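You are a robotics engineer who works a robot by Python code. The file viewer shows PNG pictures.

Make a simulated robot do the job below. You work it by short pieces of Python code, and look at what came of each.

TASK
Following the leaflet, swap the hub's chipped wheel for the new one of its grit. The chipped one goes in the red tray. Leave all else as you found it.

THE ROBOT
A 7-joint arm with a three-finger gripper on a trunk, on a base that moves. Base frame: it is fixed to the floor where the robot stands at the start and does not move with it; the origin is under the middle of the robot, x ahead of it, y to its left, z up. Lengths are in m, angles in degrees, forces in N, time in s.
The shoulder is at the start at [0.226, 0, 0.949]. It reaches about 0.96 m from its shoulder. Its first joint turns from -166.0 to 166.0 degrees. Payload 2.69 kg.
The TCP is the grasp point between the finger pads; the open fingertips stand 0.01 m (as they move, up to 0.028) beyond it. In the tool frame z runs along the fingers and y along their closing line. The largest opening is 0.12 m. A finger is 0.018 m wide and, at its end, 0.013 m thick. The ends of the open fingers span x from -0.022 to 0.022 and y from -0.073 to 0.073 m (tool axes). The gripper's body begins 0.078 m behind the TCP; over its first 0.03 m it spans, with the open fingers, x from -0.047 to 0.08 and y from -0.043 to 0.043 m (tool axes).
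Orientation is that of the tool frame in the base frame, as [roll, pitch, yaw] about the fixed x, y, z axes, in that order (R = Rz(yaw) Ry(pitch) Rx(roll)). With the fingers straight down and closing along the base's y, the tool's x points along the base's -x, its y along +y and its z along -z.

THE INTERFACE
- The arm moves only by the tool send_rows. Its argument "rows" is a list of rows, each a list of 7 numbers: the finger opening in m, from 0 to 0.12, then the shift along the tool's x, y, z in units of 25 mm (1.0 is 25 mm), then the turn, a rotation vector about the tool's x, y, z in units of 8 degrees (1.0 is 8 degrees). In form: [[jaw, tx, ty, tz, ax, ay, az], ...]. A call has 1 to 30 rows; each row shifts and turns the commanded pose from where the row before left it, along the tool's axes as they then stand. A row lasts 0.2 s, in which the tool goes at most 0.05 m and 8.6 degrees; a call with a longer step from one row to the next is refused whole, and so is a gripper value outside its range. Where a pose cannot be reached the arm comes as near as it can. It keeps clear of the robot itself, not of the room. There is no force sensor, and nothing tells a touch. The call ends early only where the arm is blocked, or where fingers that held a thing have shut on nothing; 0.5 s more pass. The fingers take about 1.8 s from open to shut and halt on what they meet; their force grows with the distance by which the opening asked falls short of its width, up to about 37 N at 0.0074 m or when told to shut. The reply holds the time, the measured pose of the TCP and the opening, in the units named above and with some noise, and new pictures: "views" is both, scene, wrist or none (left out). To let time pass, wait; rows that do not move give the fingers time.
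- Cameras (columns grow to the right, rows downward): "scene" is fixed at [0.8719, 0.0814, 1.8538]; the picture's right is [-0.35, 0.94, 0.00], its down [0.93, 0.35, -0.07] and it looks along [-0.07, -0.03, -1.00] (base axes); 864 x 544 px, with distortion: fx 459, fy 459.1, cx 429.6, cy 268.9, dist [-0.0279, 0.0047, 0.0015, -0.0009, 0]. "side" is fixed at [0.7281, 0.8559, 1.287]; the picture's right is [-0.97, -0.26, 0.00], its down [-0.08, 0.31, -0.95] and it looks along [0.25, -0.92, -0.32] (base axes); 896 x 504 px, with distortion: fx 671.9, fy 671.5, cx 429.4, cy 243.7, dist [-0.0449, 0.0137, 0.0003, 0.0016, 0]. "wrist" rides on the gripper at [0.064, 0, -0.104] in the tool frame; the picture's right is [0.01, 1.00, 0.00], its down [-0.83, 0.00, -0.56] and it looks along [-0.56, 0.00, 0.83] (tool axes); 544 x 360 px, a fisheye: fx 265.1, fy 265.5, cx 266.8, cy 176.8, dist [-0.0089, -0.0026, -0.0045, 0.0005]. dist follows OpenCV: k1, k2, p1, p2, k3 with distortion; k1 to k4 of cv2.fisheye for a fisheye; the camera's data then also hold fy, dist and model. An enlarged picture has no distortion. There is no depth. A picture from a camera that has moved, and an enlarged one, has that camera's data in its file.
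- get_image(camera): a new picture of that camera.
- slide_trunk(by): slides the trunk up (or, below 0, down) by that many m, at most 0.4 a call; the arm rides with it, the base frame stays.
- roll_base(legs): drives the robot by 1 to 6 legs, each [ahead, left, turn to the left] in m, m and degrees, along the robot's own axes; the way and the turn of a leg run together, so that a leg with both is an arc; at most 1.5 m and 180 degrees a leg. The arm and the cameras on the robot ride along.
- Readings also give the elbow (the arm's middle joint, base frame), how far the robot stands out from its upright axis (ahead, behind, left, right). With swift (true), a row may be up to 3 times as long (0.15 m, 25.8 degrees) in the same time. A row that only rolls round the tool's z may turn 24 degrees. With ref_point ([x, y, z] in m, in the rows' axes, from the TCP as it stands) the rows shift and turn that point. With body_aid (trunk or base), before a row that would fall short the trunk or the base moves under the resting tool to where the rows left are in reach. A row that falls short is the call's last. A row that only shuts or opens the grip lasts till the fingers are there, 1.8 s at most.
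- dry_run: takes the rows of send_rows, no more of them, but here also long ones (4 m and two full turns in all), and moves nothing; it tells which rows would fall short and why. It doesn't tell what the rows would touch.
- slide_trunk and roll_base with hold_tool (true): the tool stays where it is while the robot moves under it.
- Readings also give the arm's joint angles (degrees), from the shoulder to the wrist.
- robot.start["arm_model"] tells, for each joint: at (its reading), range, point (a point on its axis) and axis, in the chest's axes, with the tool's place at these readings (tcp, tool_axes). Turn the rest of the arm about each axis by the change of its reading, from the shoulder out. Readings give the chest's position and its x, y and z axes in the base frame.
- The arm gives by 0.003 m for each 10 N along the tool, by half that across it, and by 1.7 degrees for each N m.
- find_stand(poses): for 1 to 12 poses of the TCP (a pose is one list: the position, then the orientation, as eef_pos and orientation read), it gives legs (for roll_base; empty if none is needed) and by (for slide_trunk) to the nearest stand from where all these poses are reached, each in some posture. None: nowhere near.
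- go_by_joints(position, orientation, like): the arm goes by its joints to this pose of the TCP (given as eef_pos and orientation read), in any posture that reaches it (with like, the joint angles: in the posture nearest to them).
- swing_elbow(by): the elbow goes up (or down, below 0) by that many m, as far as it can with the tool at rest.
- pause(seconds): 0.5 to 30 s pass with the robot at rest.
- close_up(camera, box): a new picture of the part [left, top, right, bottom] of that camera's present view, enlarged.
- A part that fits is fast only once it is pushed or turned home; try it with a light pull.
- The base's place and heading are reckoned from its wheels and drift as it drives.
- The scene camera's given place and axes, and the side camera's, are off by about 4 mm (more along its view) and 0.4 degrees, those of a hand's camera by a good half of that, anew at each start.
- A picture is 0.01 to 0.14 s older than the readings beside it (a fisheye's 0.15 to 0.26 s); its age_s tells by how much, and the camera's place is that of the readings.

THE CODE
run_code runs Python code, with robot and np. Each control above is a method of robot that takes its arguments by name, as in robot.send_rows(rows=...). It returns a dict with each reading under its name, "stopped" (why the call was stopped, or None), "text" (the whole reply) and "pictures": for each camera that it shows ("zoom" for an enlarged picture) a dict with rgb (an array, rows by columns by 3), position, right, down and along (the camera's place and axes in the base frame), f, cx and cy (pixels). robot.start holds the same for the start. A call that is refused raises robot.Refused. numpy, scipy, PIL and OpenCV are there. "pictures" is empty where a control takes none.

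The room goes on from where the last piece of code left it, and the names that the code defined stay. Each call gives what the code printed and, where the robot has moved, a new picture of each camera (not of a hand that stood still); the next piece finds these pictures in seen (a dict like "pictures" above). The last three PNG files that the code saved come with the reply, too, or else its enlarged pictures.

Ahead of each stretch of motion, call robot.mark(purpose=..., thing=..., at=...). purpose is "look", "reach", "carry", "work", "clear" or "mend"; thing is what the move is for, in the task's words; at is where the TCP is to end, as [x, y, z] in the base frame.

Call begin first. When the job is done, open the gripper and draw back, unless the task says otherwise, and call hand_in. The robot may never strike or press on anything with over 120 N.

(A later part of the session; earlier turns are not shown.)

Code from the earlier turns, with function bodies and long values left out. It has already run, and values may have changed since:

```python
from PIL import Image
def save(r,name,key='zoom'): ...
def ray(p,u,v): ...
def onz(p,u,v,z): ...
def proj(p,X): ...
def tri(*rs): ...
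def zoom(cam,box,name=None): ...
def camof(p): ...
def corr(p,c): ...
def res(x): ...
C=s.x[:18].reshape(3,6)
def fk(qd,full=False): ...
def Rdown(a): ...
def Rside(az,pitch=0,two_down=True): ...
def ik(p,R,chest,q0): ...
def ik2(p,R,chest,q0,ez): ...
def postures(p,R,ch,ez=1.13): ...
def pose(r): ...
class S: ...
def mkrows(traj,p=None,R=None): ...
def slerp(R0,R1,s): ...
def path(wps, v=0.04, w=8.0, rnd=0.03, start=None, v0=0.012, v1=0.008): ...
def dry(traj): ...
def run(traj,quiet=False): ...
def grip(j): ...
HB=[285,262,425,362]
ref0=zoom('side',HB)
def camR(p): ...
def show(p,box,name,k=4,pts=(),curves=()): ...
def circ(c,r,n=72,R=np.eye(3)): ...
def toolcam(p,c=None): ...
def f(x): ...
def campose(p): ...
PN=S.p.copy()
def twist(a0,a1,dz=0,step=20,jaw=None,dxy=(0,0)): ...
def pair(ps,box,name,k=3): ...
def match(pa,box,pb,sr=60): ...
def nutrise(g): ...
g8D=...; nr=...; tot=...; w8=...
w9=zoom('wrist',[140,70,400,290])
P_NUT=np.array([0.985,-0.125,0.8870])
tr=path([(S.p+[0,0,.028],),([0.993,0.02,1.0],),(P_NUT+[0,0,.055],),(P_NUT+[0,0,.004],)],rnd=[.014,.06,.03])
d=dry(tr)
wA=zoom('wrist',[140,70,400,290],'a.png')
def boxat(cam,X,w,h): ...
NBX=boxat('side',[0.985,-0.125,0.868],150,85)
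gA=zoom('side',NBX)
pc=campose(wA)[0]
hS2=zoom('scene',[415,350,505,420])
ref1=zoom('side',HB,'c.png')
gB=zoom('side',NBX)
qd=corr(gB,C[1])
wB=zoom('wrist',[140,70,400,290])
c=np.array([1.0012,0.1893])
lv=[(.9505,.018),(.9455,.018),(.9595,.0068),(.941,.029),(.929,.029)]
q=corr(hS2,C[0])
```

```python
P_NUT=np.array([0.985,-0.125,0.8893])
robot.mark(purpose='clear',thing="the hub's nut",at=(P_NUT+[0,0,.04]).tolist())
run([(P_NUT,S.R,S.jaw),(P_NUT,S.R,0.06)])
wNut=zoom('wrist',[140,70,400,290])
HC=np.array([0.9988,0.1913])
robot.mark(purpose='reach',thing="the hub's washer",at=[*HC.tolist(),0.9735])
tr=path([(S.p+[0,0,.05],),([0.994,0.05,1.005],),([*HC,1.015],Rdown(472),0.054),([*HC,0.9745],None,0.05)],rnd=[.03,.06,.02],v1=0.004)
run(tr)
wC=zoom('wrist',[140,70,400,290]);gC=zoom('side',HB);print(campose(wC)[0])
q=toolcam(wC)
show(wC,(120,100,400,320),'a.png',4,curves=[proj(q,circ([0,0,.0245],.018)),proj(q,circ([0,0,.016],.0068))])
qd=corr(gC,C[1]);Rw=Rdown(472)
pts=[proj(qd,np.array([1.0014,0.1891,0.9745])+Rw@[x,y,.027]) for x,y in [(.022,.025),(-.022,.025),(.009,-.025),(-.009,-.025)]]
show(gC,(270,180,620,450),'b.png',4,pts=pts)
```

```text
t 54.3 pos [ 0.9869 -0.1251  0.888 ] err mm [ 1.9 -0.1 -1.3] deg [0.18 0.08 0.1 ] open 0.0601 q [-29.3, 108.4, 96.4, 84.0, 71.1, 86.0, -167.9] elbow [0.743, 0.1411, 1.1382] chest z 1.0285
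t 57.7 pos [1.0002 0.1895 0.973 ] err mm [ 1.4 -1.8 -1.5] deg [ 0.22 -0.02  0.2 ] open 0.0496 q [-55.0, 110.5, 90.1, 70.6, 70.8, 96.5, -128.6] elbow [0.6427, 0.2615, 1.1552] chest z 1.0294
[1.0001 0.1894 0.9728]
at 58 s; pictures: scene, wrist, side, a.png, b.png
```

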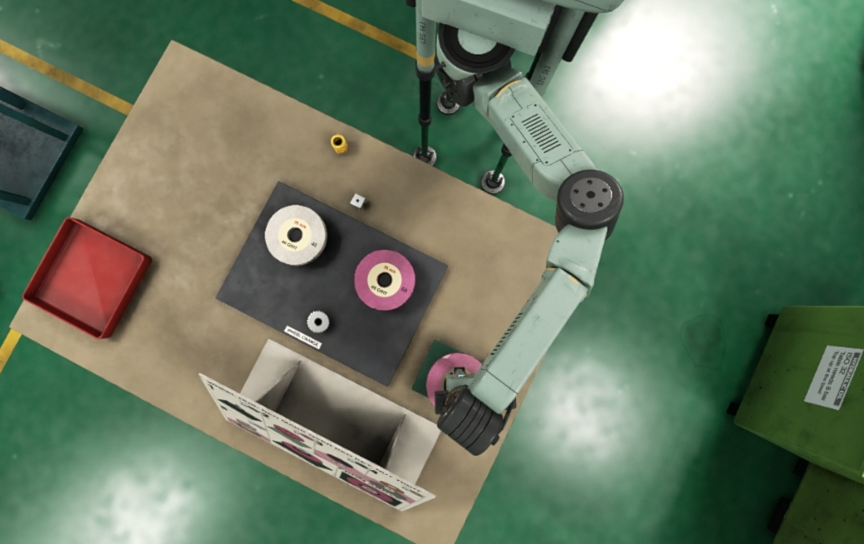

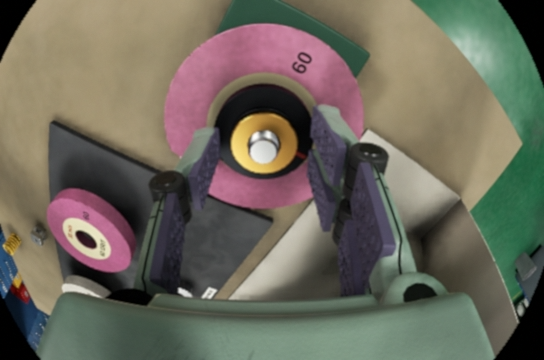

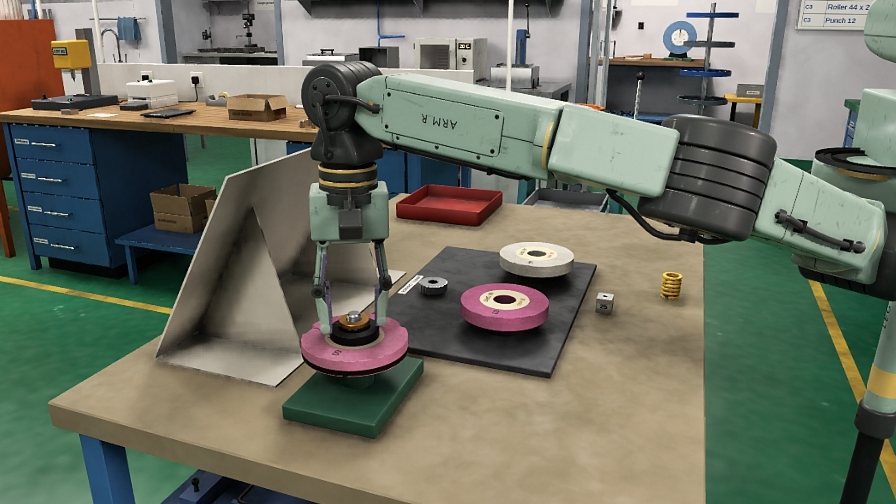

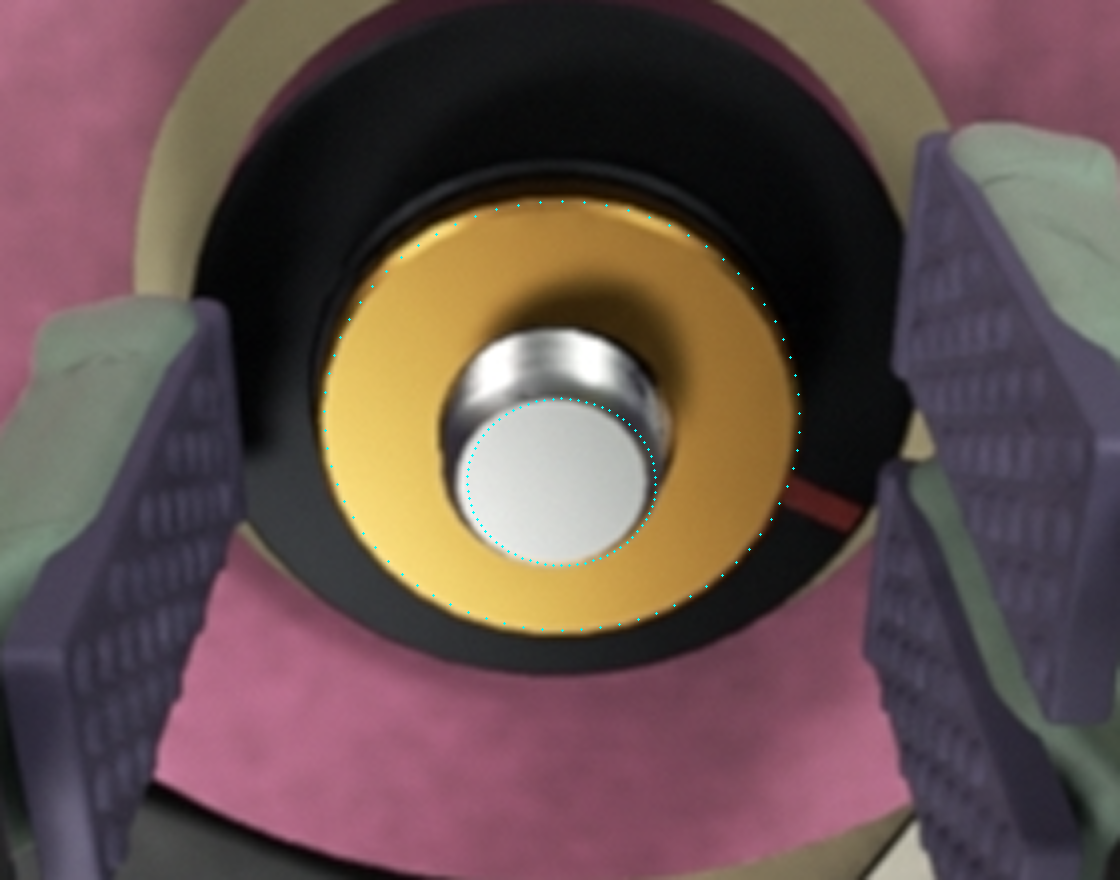

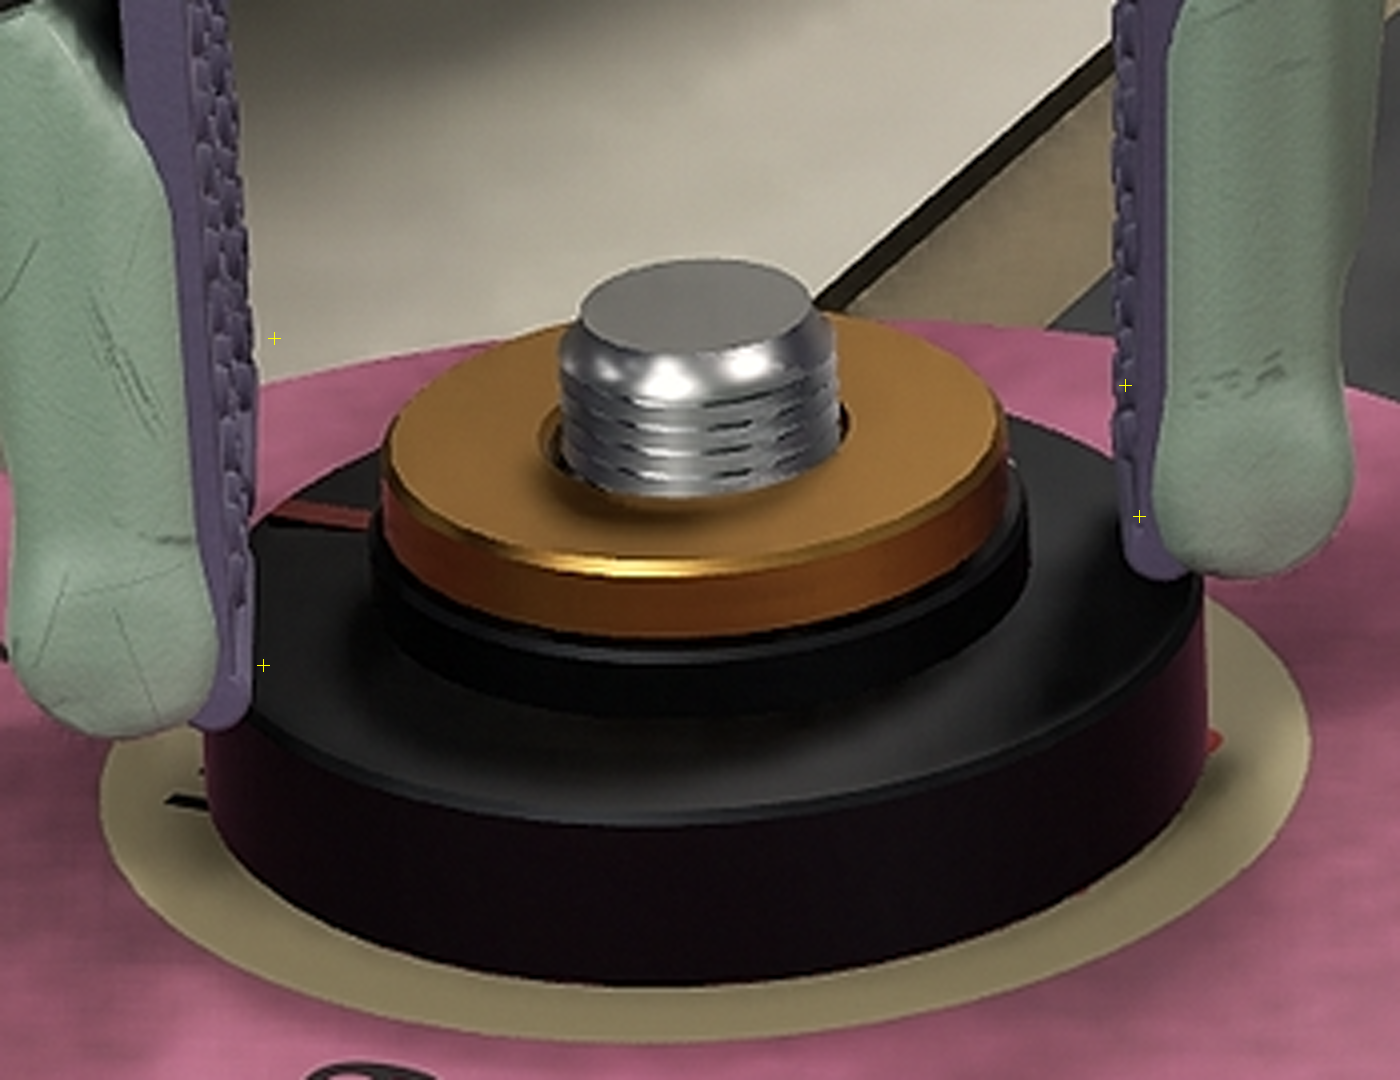

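```python
run([(S.p+S.R@[.002,-.0002,-.0035],S.R,0.043)])
wC=zoom('wrist',[140,70,400,290]);gC=zoom('side',HB);print(campose(wC)[0])
q=toolcam(wC)
show(wC,(120,100,400,320),'a.png',4,curves=[proj(q,circ([0,0,.023],.018)),proj(q,circ([0,0,.015],.0068))])
qd=corr(gC,C[1]);Rw=Rdown(472)
pts=[proj(qd,np.array([1.0014,0.1891,0.9455])+Rw@[x,y,0]) for x,y in [(.022,.0235),(.009,-.0235)]]
show(gC,(270,180,620,450),'b.png',4,pts=pts)
```

```text
t 58.4 pos [0.9999 0.1918 0.9766] err mm [ 2.  -1.3 -1.4] deg [ 0.26 -0.11  0.2 ] open 0.0425 q [-55.2, 110.7, 90.0, 70.4, 70.6, 96.7, -128.3] elbow [0.6465, 0.2616, 1.1567] chest z 1.0294
[1.0002 0.1922 0.9773]
at 58 s; pictures: scene, wrist, side, a.png, b.png
```

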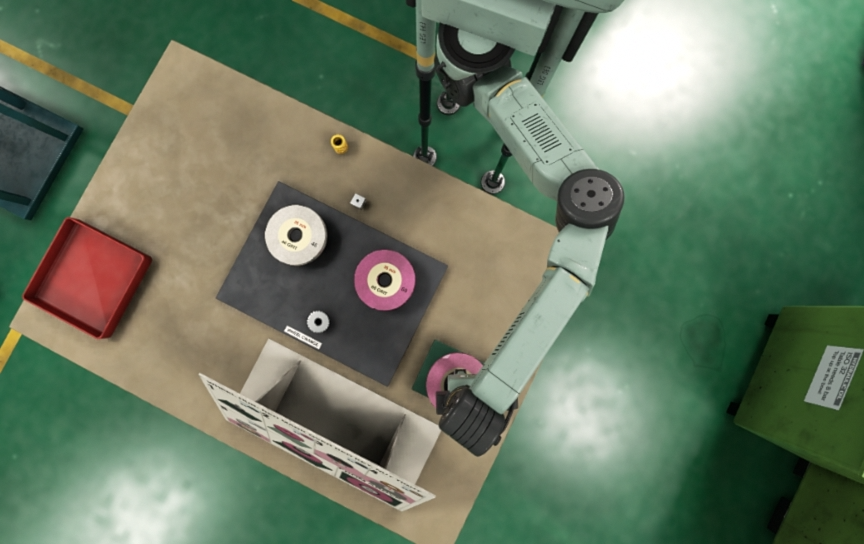

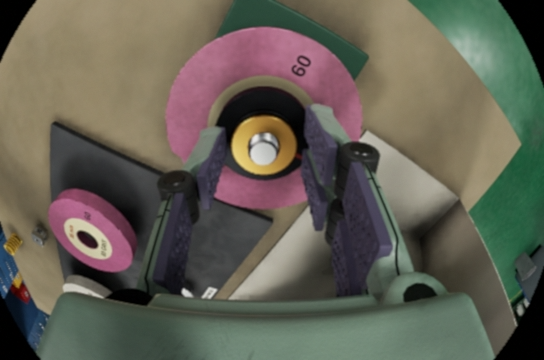

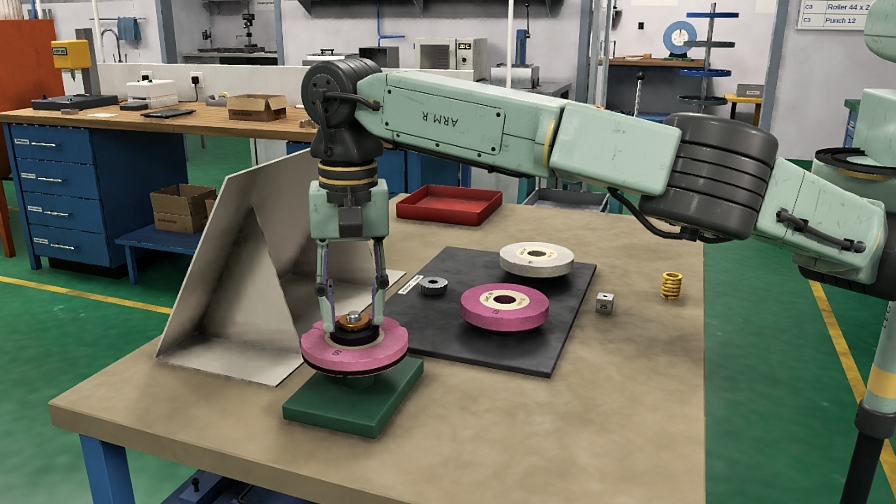

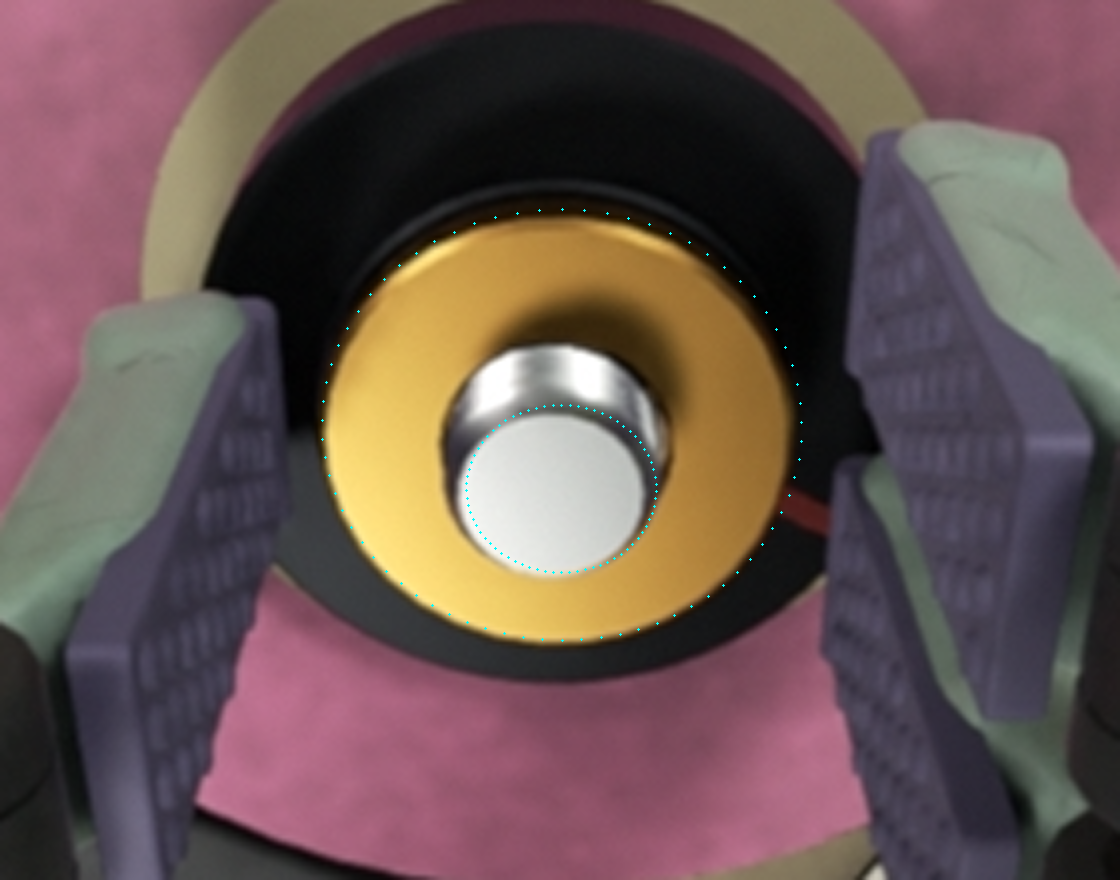

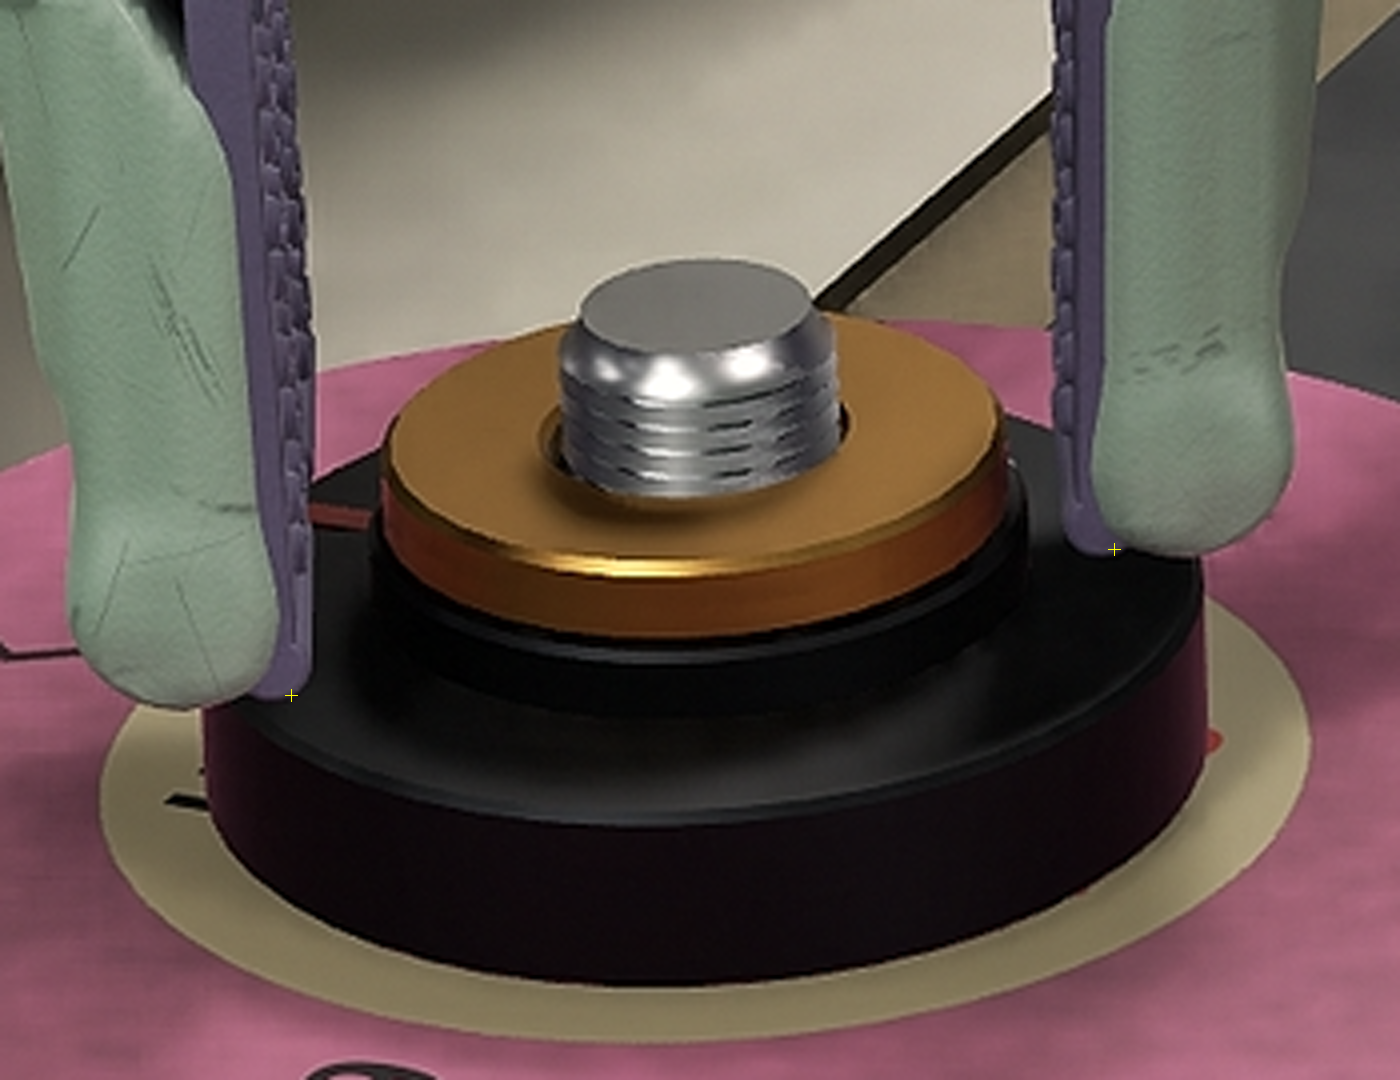

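```python
p=S.p+S.R@[-.0002,-.0003,-.0006]
run([(p,S.R,0.038),(p,S.R,0.030)])
P_WH=S.p.copy()
wD=zoom('wrist',[140,70,400,290]);gD_=zoom('side',HB)
P_W=np.array([0.991,-0.057,P_WH[2]-0.0898])
robot.mark(purpose='carry',thing="the hub's washer",at=P_W.tolist())
run(path([(S.p+[0,0,.017],)],v0=0.004))
wE=zoom('wrist',[140,70,400,290]);gE=zoom('side',HB)
pair([wD,wE],(120,100,400,320),'a.png',3);pair([gD_,gE],(290,130,600,440),'b.png',3)
print(P_WH)
```

```text
t 59.6 pos [0.9993 0.1924 0.9779] err mm [ 1.6 -0.4 -0.7] deg [ 0.13 -0.06  0.2 ] open 0.0352 q [-55.2, 110.8, 89.9, 70.3, 70.6, 96.8, -128.3] elbow [0.6455, 0.2564, 1.1575] chest z 1.0294
t 60.7 pos [0.9993 0.1922 0.994 ] err mm [ 1.6 -0.6 -1.6] deg [ 0.26 -0.11  0.1 ] open 0.0352 q [-54.6, 112.0, 89.4, 68.5, 69.9, 98.3, -127.5] elbow [0.65, 0.2551, 1.1666] chest z 1.0294
[0.9977 0.1928 0.9786]
at 61 s; pictures: scene, wrist, side, a.png, b.png
```

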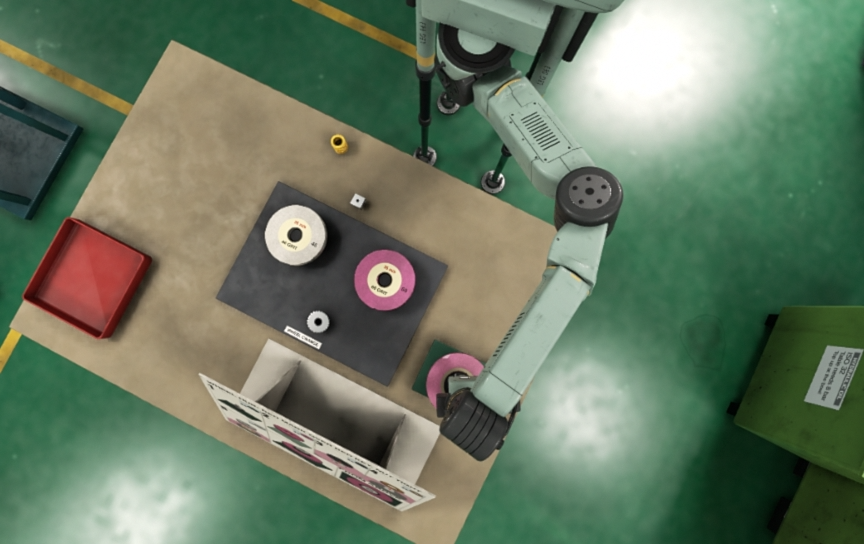

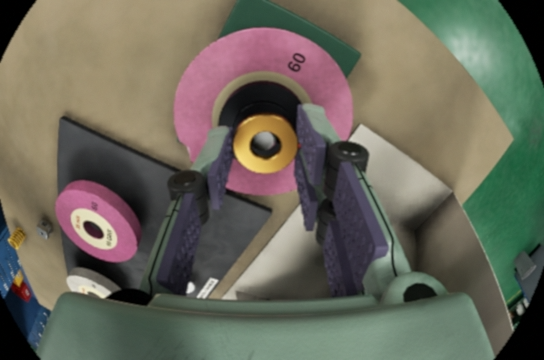

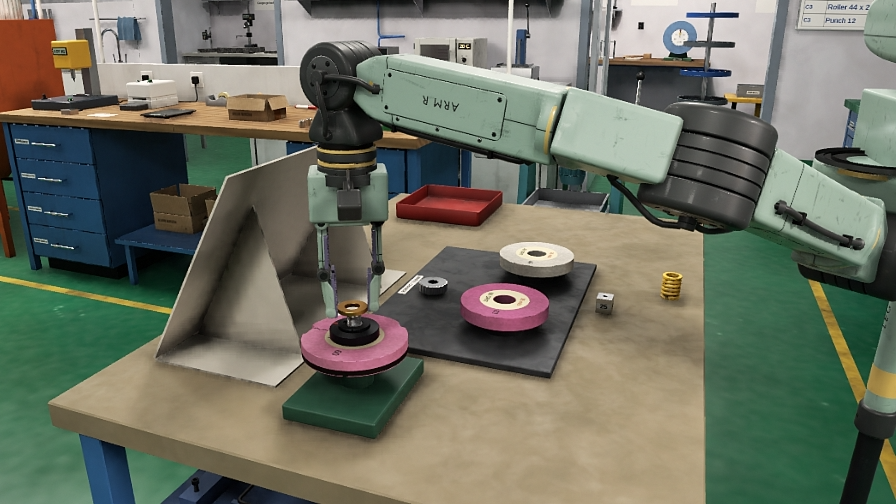

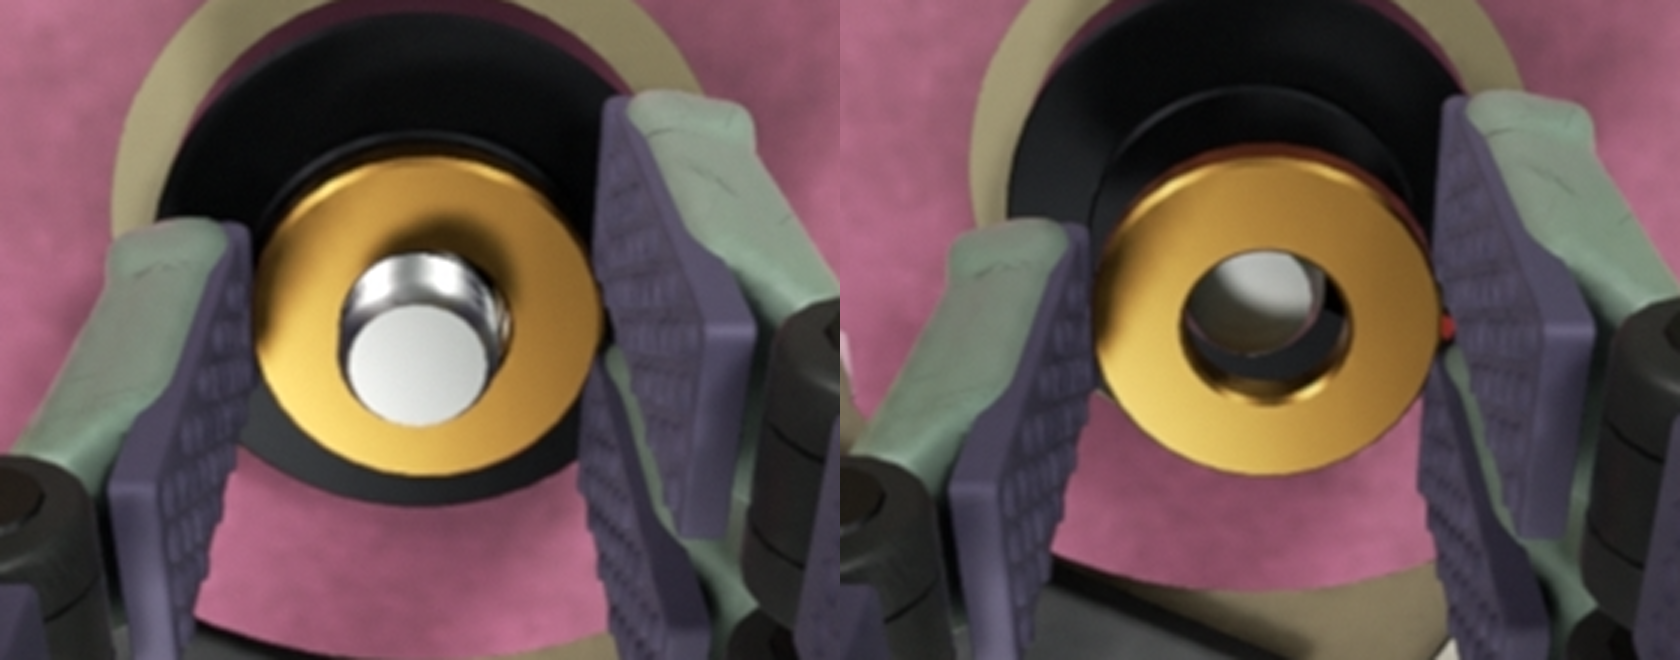

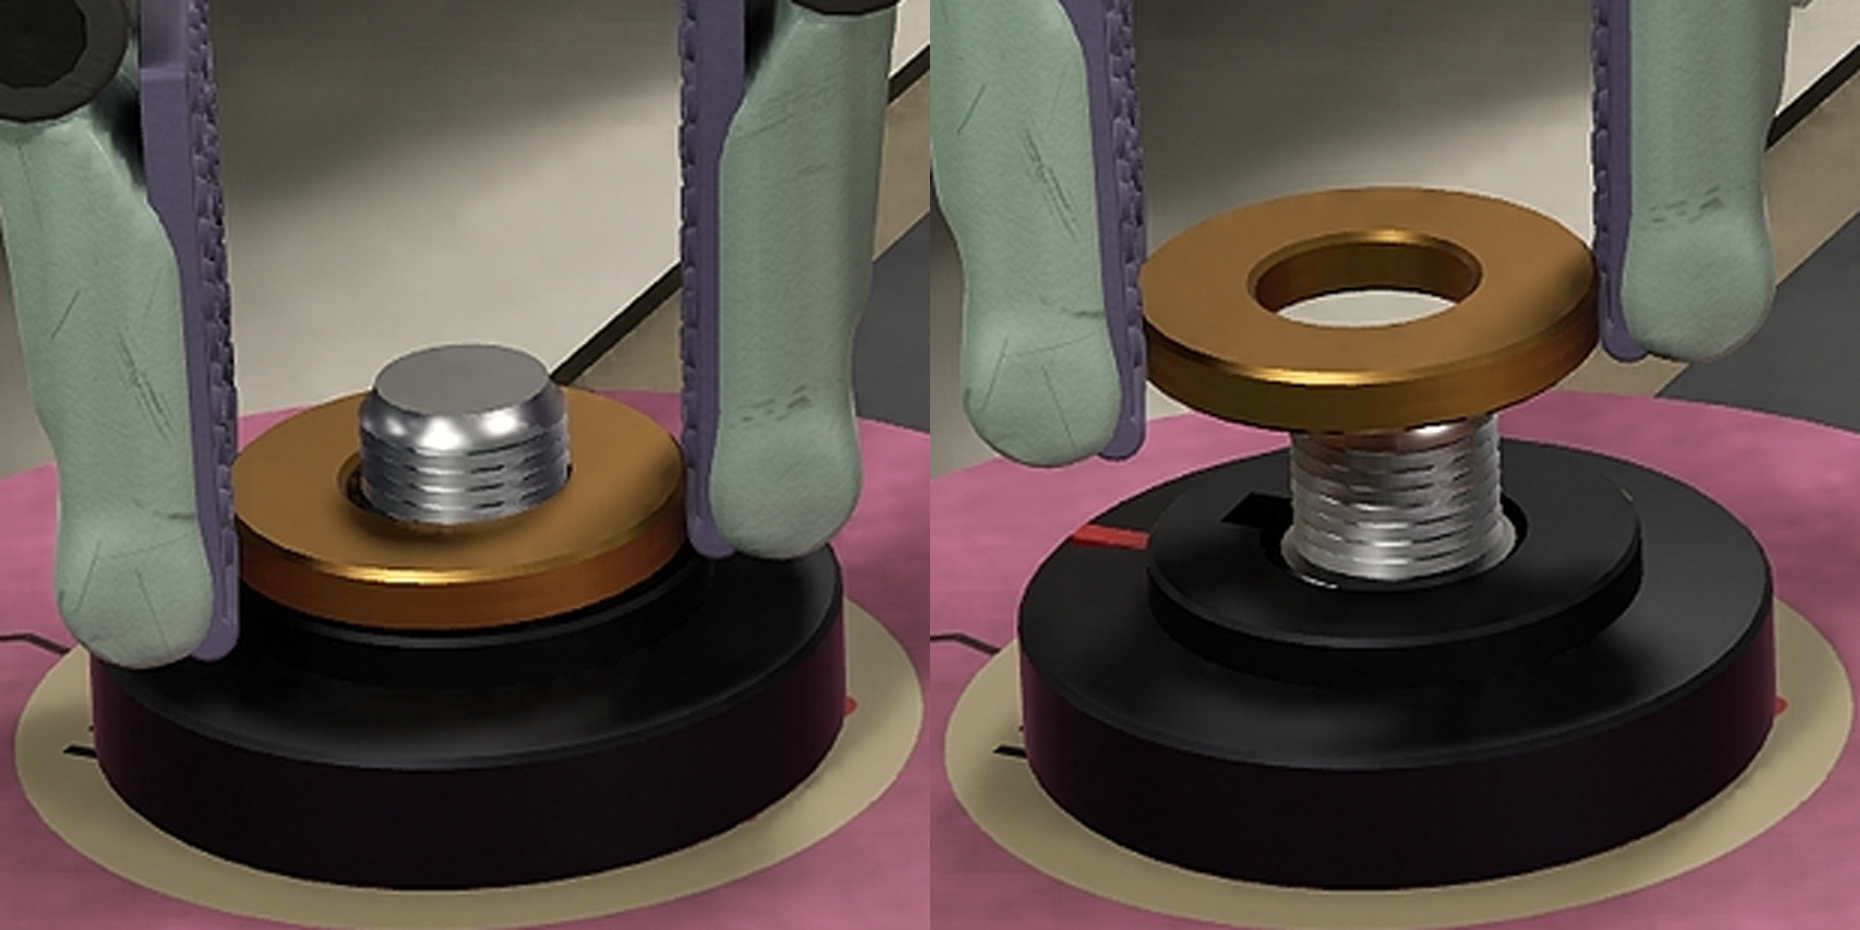

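```python
tr=path([(S.p+[0,0,.014],),([0.994,0.07,0.995],),(P_W+[0,0,.05],),(P_W,)],rnd=[.012,.06,.03],v1=0.003)
run(tr)
WBX=boxat('side',[0.993,-0.058,0.865],150,85)
gF=zoom('side',WBX);wF=zoom('wrist',[140,70,400,290]);print(campose(wF)[0])
pair([wE,wF],(120,100,400,320),'a.png',3);pair([gF],(280,130,620,380),'b.png',3)
ref2=zoom('side',HB);hS3=zoom('scene',[415,350,505,420]);pair([hS3],(270,130,570,430),'c.png',3)
```

```text
t 63.7 pos [ 0.9938 -0.059   0.8896] err mm [ 2.8 -2.   0.8] deg [-0.19 -0.08  0.2 ] open 0.0352 q [-37.1, 107.6, 95.1, 85.3, 71.8, 86.5, -158.9] elbow [0.7223, 0.182, 1.1346] chest z 1.0291
[ 0.9917 -0.0593  0.889 ]
at 64 s; pictures: scene, wrist, side, a.png, b.png, c.png
```

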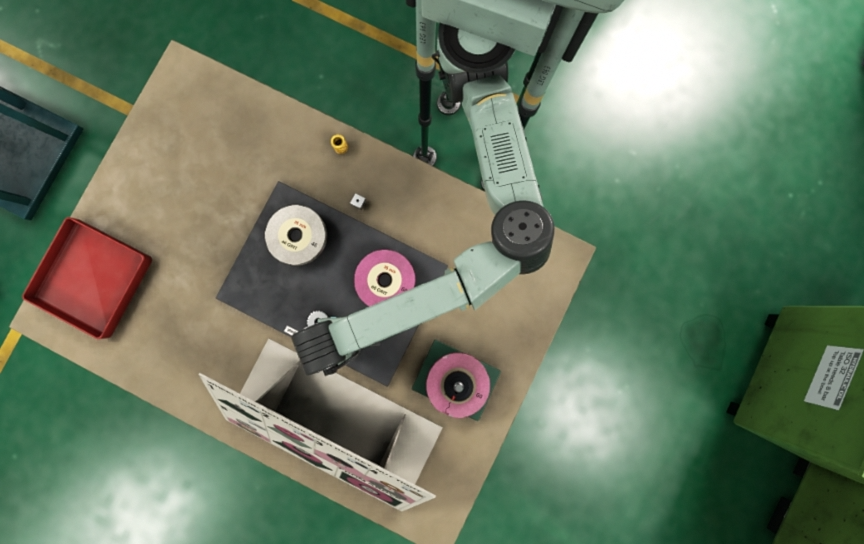

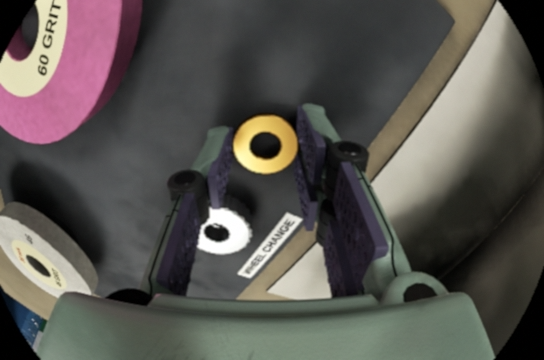

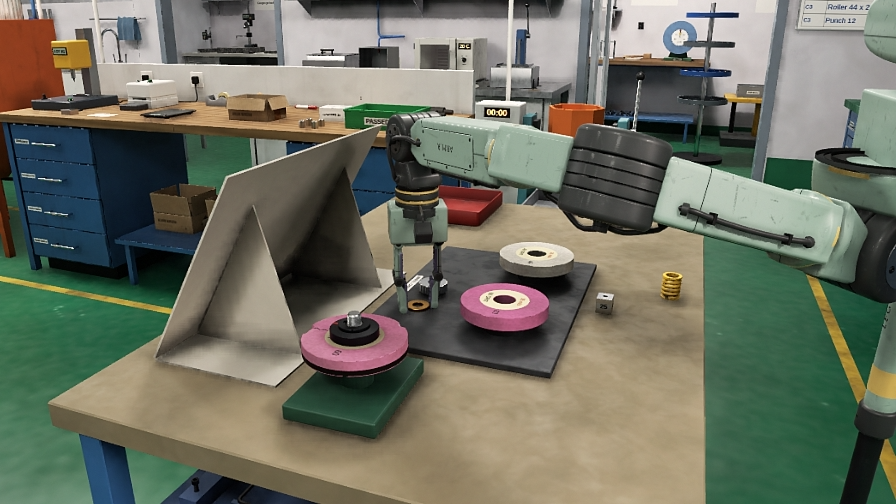

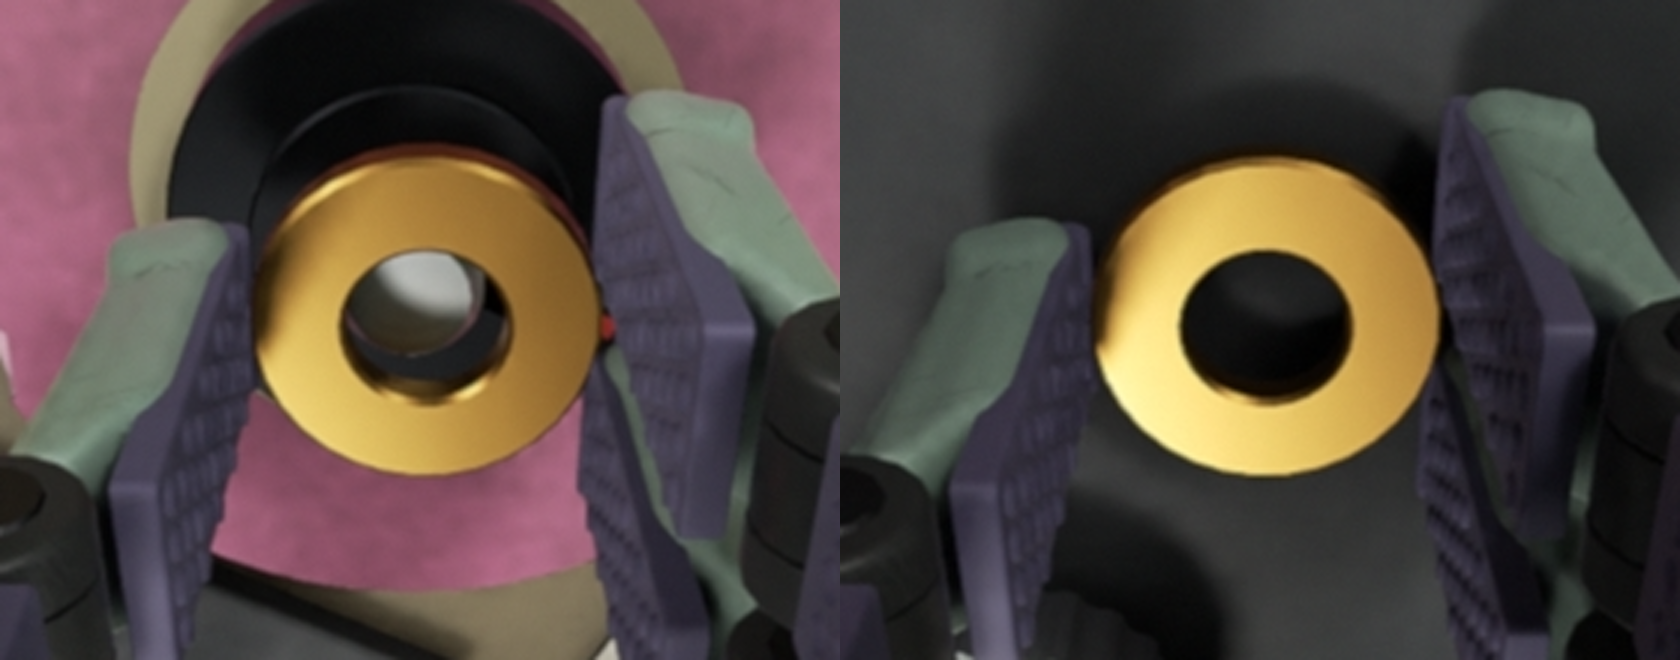

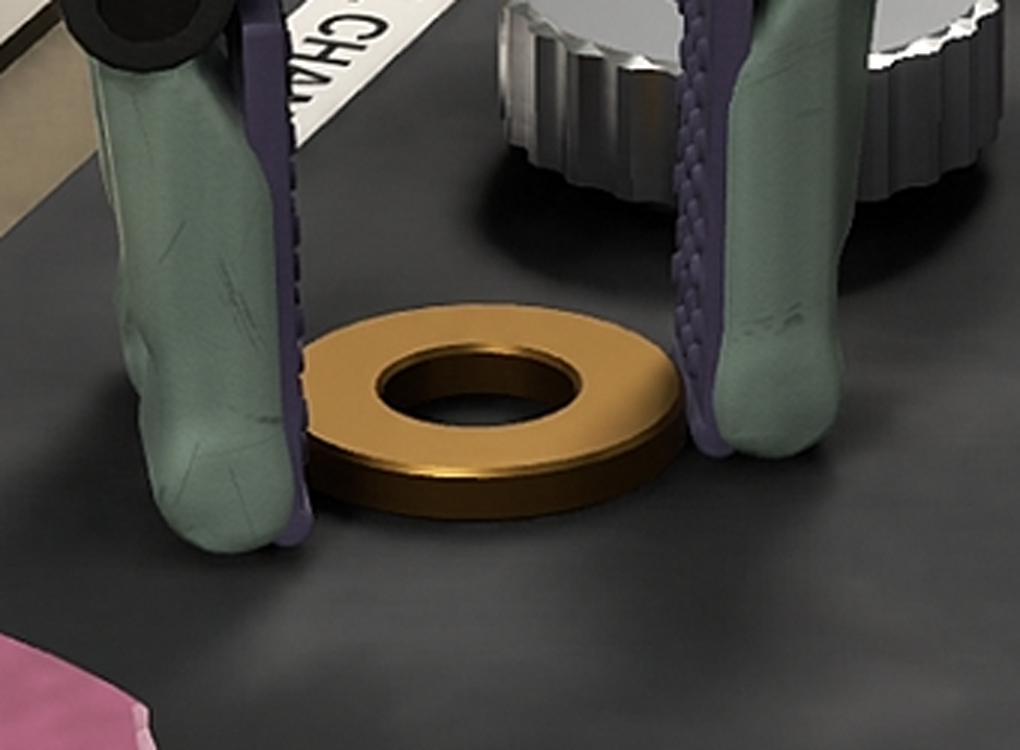

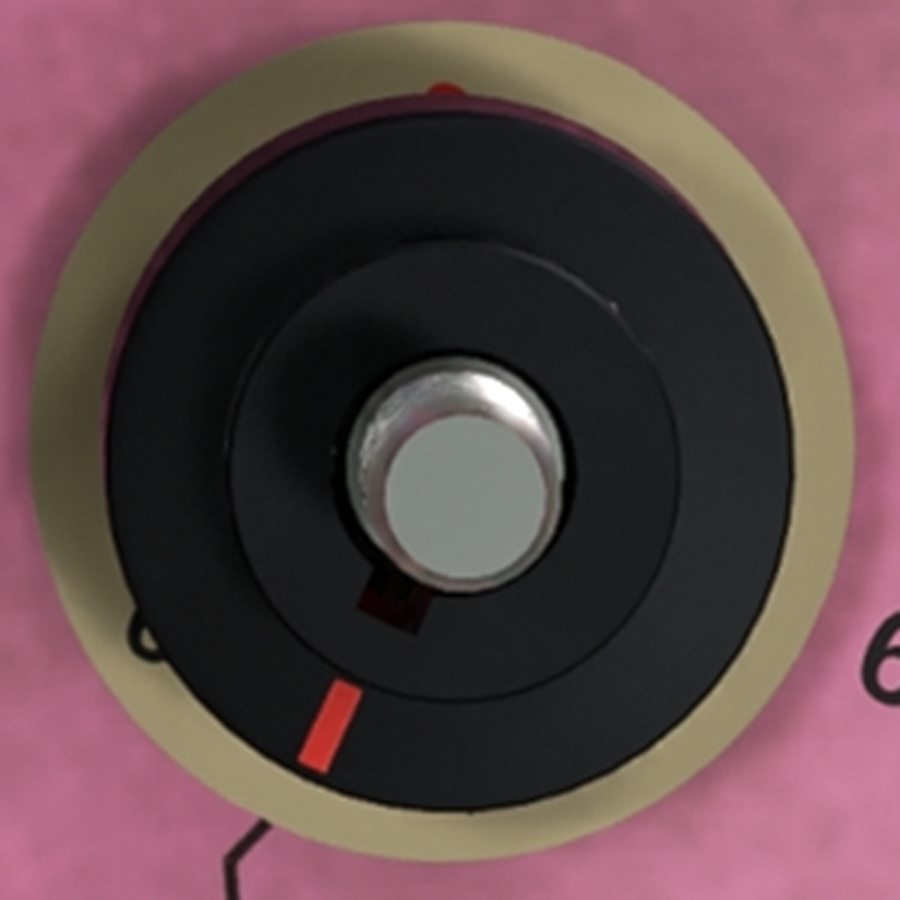

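```python
P_W=P_W+[0,0,.0012]
robot.mark(purpose='clear',thing="the hub's washer",at=(P_W+[0,0,.04]).tolist())
run([(P_W,S.R,S.jaw),(P_W,S.R,0.048)])
wWash=zoom('wrist',[140,70,400,290]);gWash=zoom('side',WBX);print(match(gF,(400,240,480,280),gWash))
HC=P_WH[:2]+(S.R@[0,-.0005,0])[:2]
P_FH=np.array([*HC,0.9628])
robot.mark(purpose='reach',thing="the hub's flange",at=P_FH.tolist())
tr=path([(S.p+[0,0,.05],),([0.995,0.07,1.0],None,0.065),([*HC,1.01],None,0.072),(P_FH,)],rnd=[.03,.06,.02],v1=0.004)
run(tr)
wG=zoom('wrist',[140,70,400,290]);gG=zoom('side',HB);print(campose(wG)[0])
q=toolcam(wG)
show(wG,(100,80,420,340),'a.png',3,curves=[proj(q,circ([0,0,.018],.029)),proj(q,circ([0,0,.0],.0068))])
qd=corr(gG,C[1]);Rw=Rdown(472)
pts=[proj(qd,np.array([1.0014,0.1891,0.933])+Rw@[x,y,0]) for x,y in [(.022,.038),(.009,-.038)]]
show(gG,(200,180,700,480),'b.png',3,pts=pts)
```

```text
t 64.4 pos [ 0.9926 -0.0585  0.888 ] err mm [ 1.6 -1.5 -2. ] deg [-0.15 -0.17  0.2 ] open 0.048 q [-37.2, 107.6, 95.1, 85.5, 71.9, 86.3, -159.0] elbow [0.7223, 0.182, 1.1346] chest z 1.0289
[0.3216 0.1255 0.9919]
t 67.6 pos [0.9963 0.1919 0.9617] err mm [-0.9 -0.7 -1.1] deg [ 0.17 -0.15  0.1 ] open 0.072 q [-55.8, 109.7, 90.4, 72.0, 71.2, 95.5, -129.0] elbow [0.6449, 0.2623, 1.1485] chest z 1.0293
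[0.9976 0.191  0.9621]
at 68 s; pictures: scene, wrist, side, a.png, b.png
```

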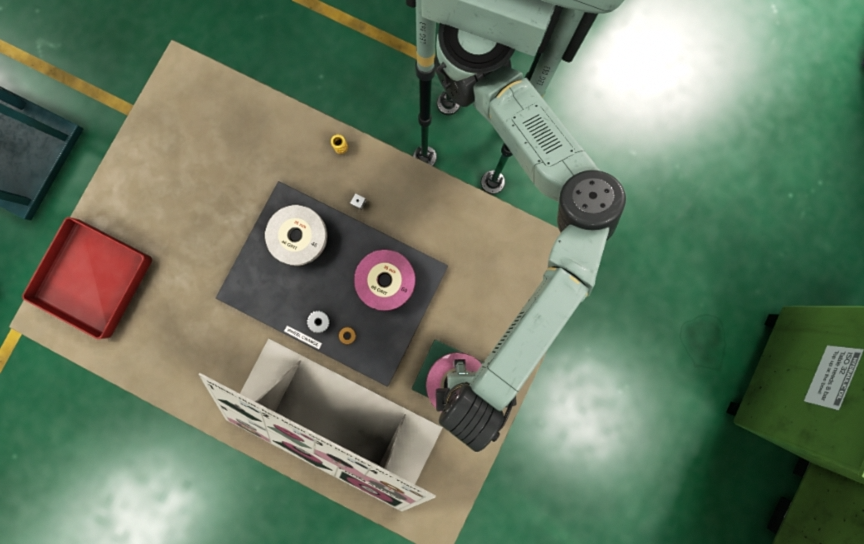

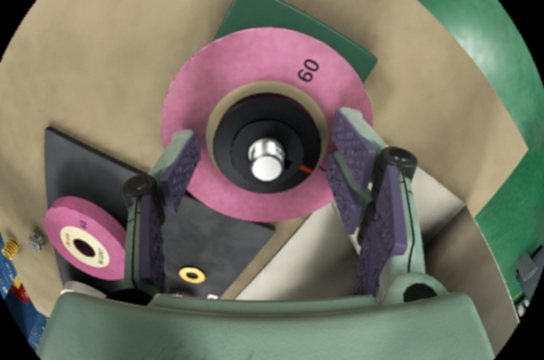

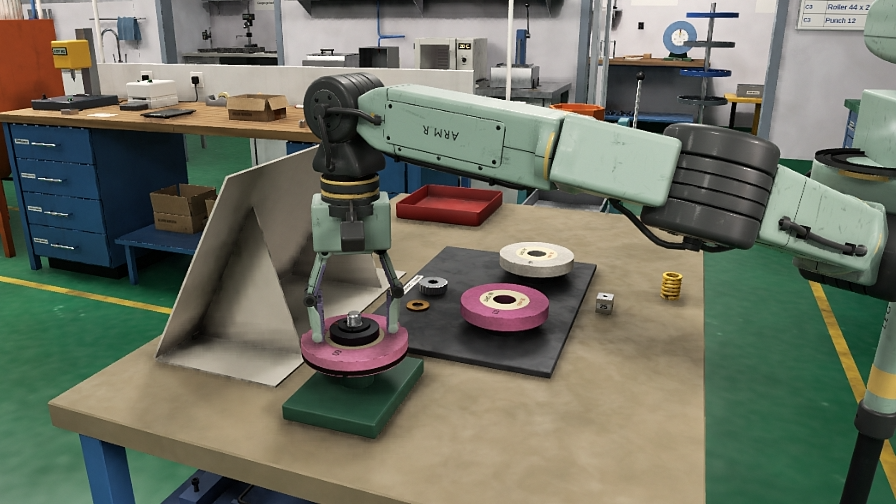

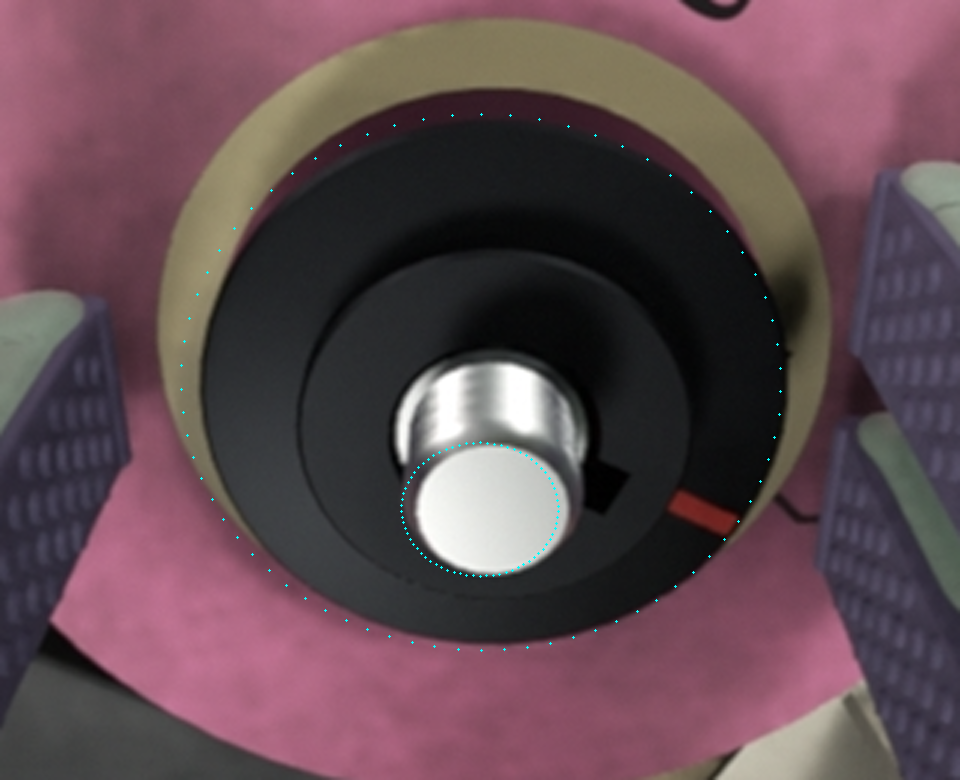

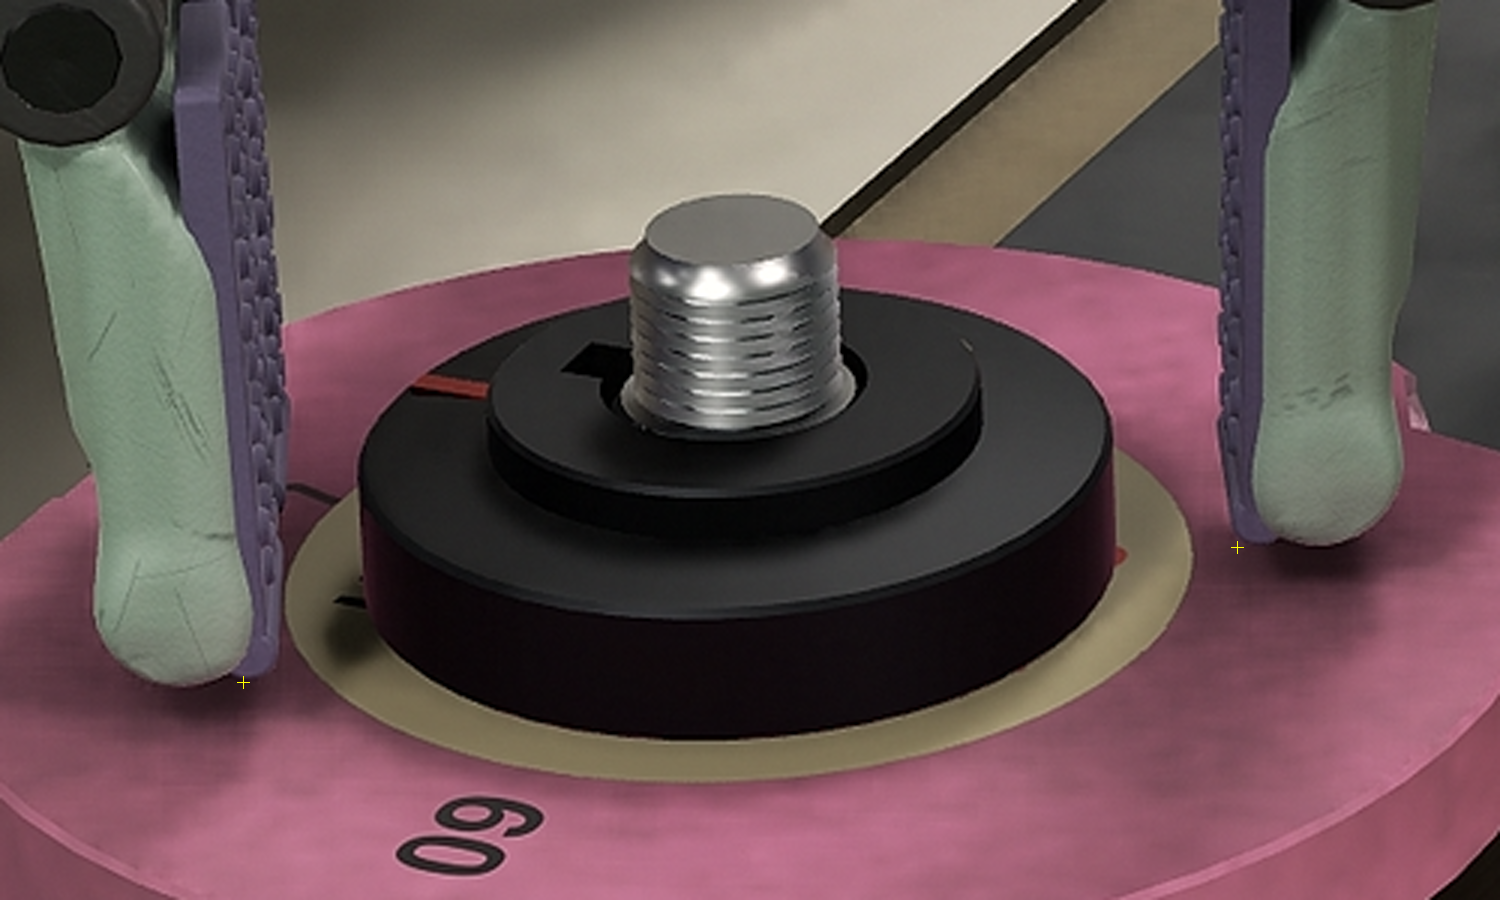

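```python
p=S.p+S.R@[0,.001,.0003]
run([(p,S.R,0.064),(p,S.R,0.050)])
P_FH=S.p.copy()
wH=zoom('wrist',[140,70,400,290]);gH=zoom('side',HB)
P_F=np.array([1.003,0.016,P_FH[2]-0.0738+0.0008])
robot.mark(purpose='carry',thing="the hub's flange",at=P_F.tolist())
run(path([(S.p+[0,0,.034],)],v0=0.004,v=0.01))
wI=zoom('wrist',[140,70,400,290]);gI=zoom('side',HB)
pair([wH,wI],(120,100,400,320),'a.png',3);pair([gH,gI],(290,60,600,440),'b.png',3)
print(P_FH,campose(wH)[0],campose(wI)[0])
```

```text
t 68.9 pos [0.999  0.1922 0.9623] err mm [ 0.9 -0.8 -0.2] deg [ 0.17 -0.15  0.1 ] open 0.0576 q [-55.6, 109.7, 90.4, 71.6, 71.2, 95.6, -128.8] elbow [0.646, 0.2583, 1.1498] chest z 1.0293
t 70.5 pos [0.9997 0.1907 0.9959] err mm [ 1.6 -2.3 -0.6] deg [ 0.17 -0.15  0.1 ] open 0.0576 q [-54.4, 112.1, 89.2, 68.2, 69.7, 98.6, -127.4] elbow [0.646, 0.2497, 1.1651] chest z 1.0293
[0.9981 0.193  0.9625] [0.999  0.1913 0.9618] [1.     0.1912 0.996 ]
at 70 s; pictures: scene, wrist, side, a.png, b.png
```

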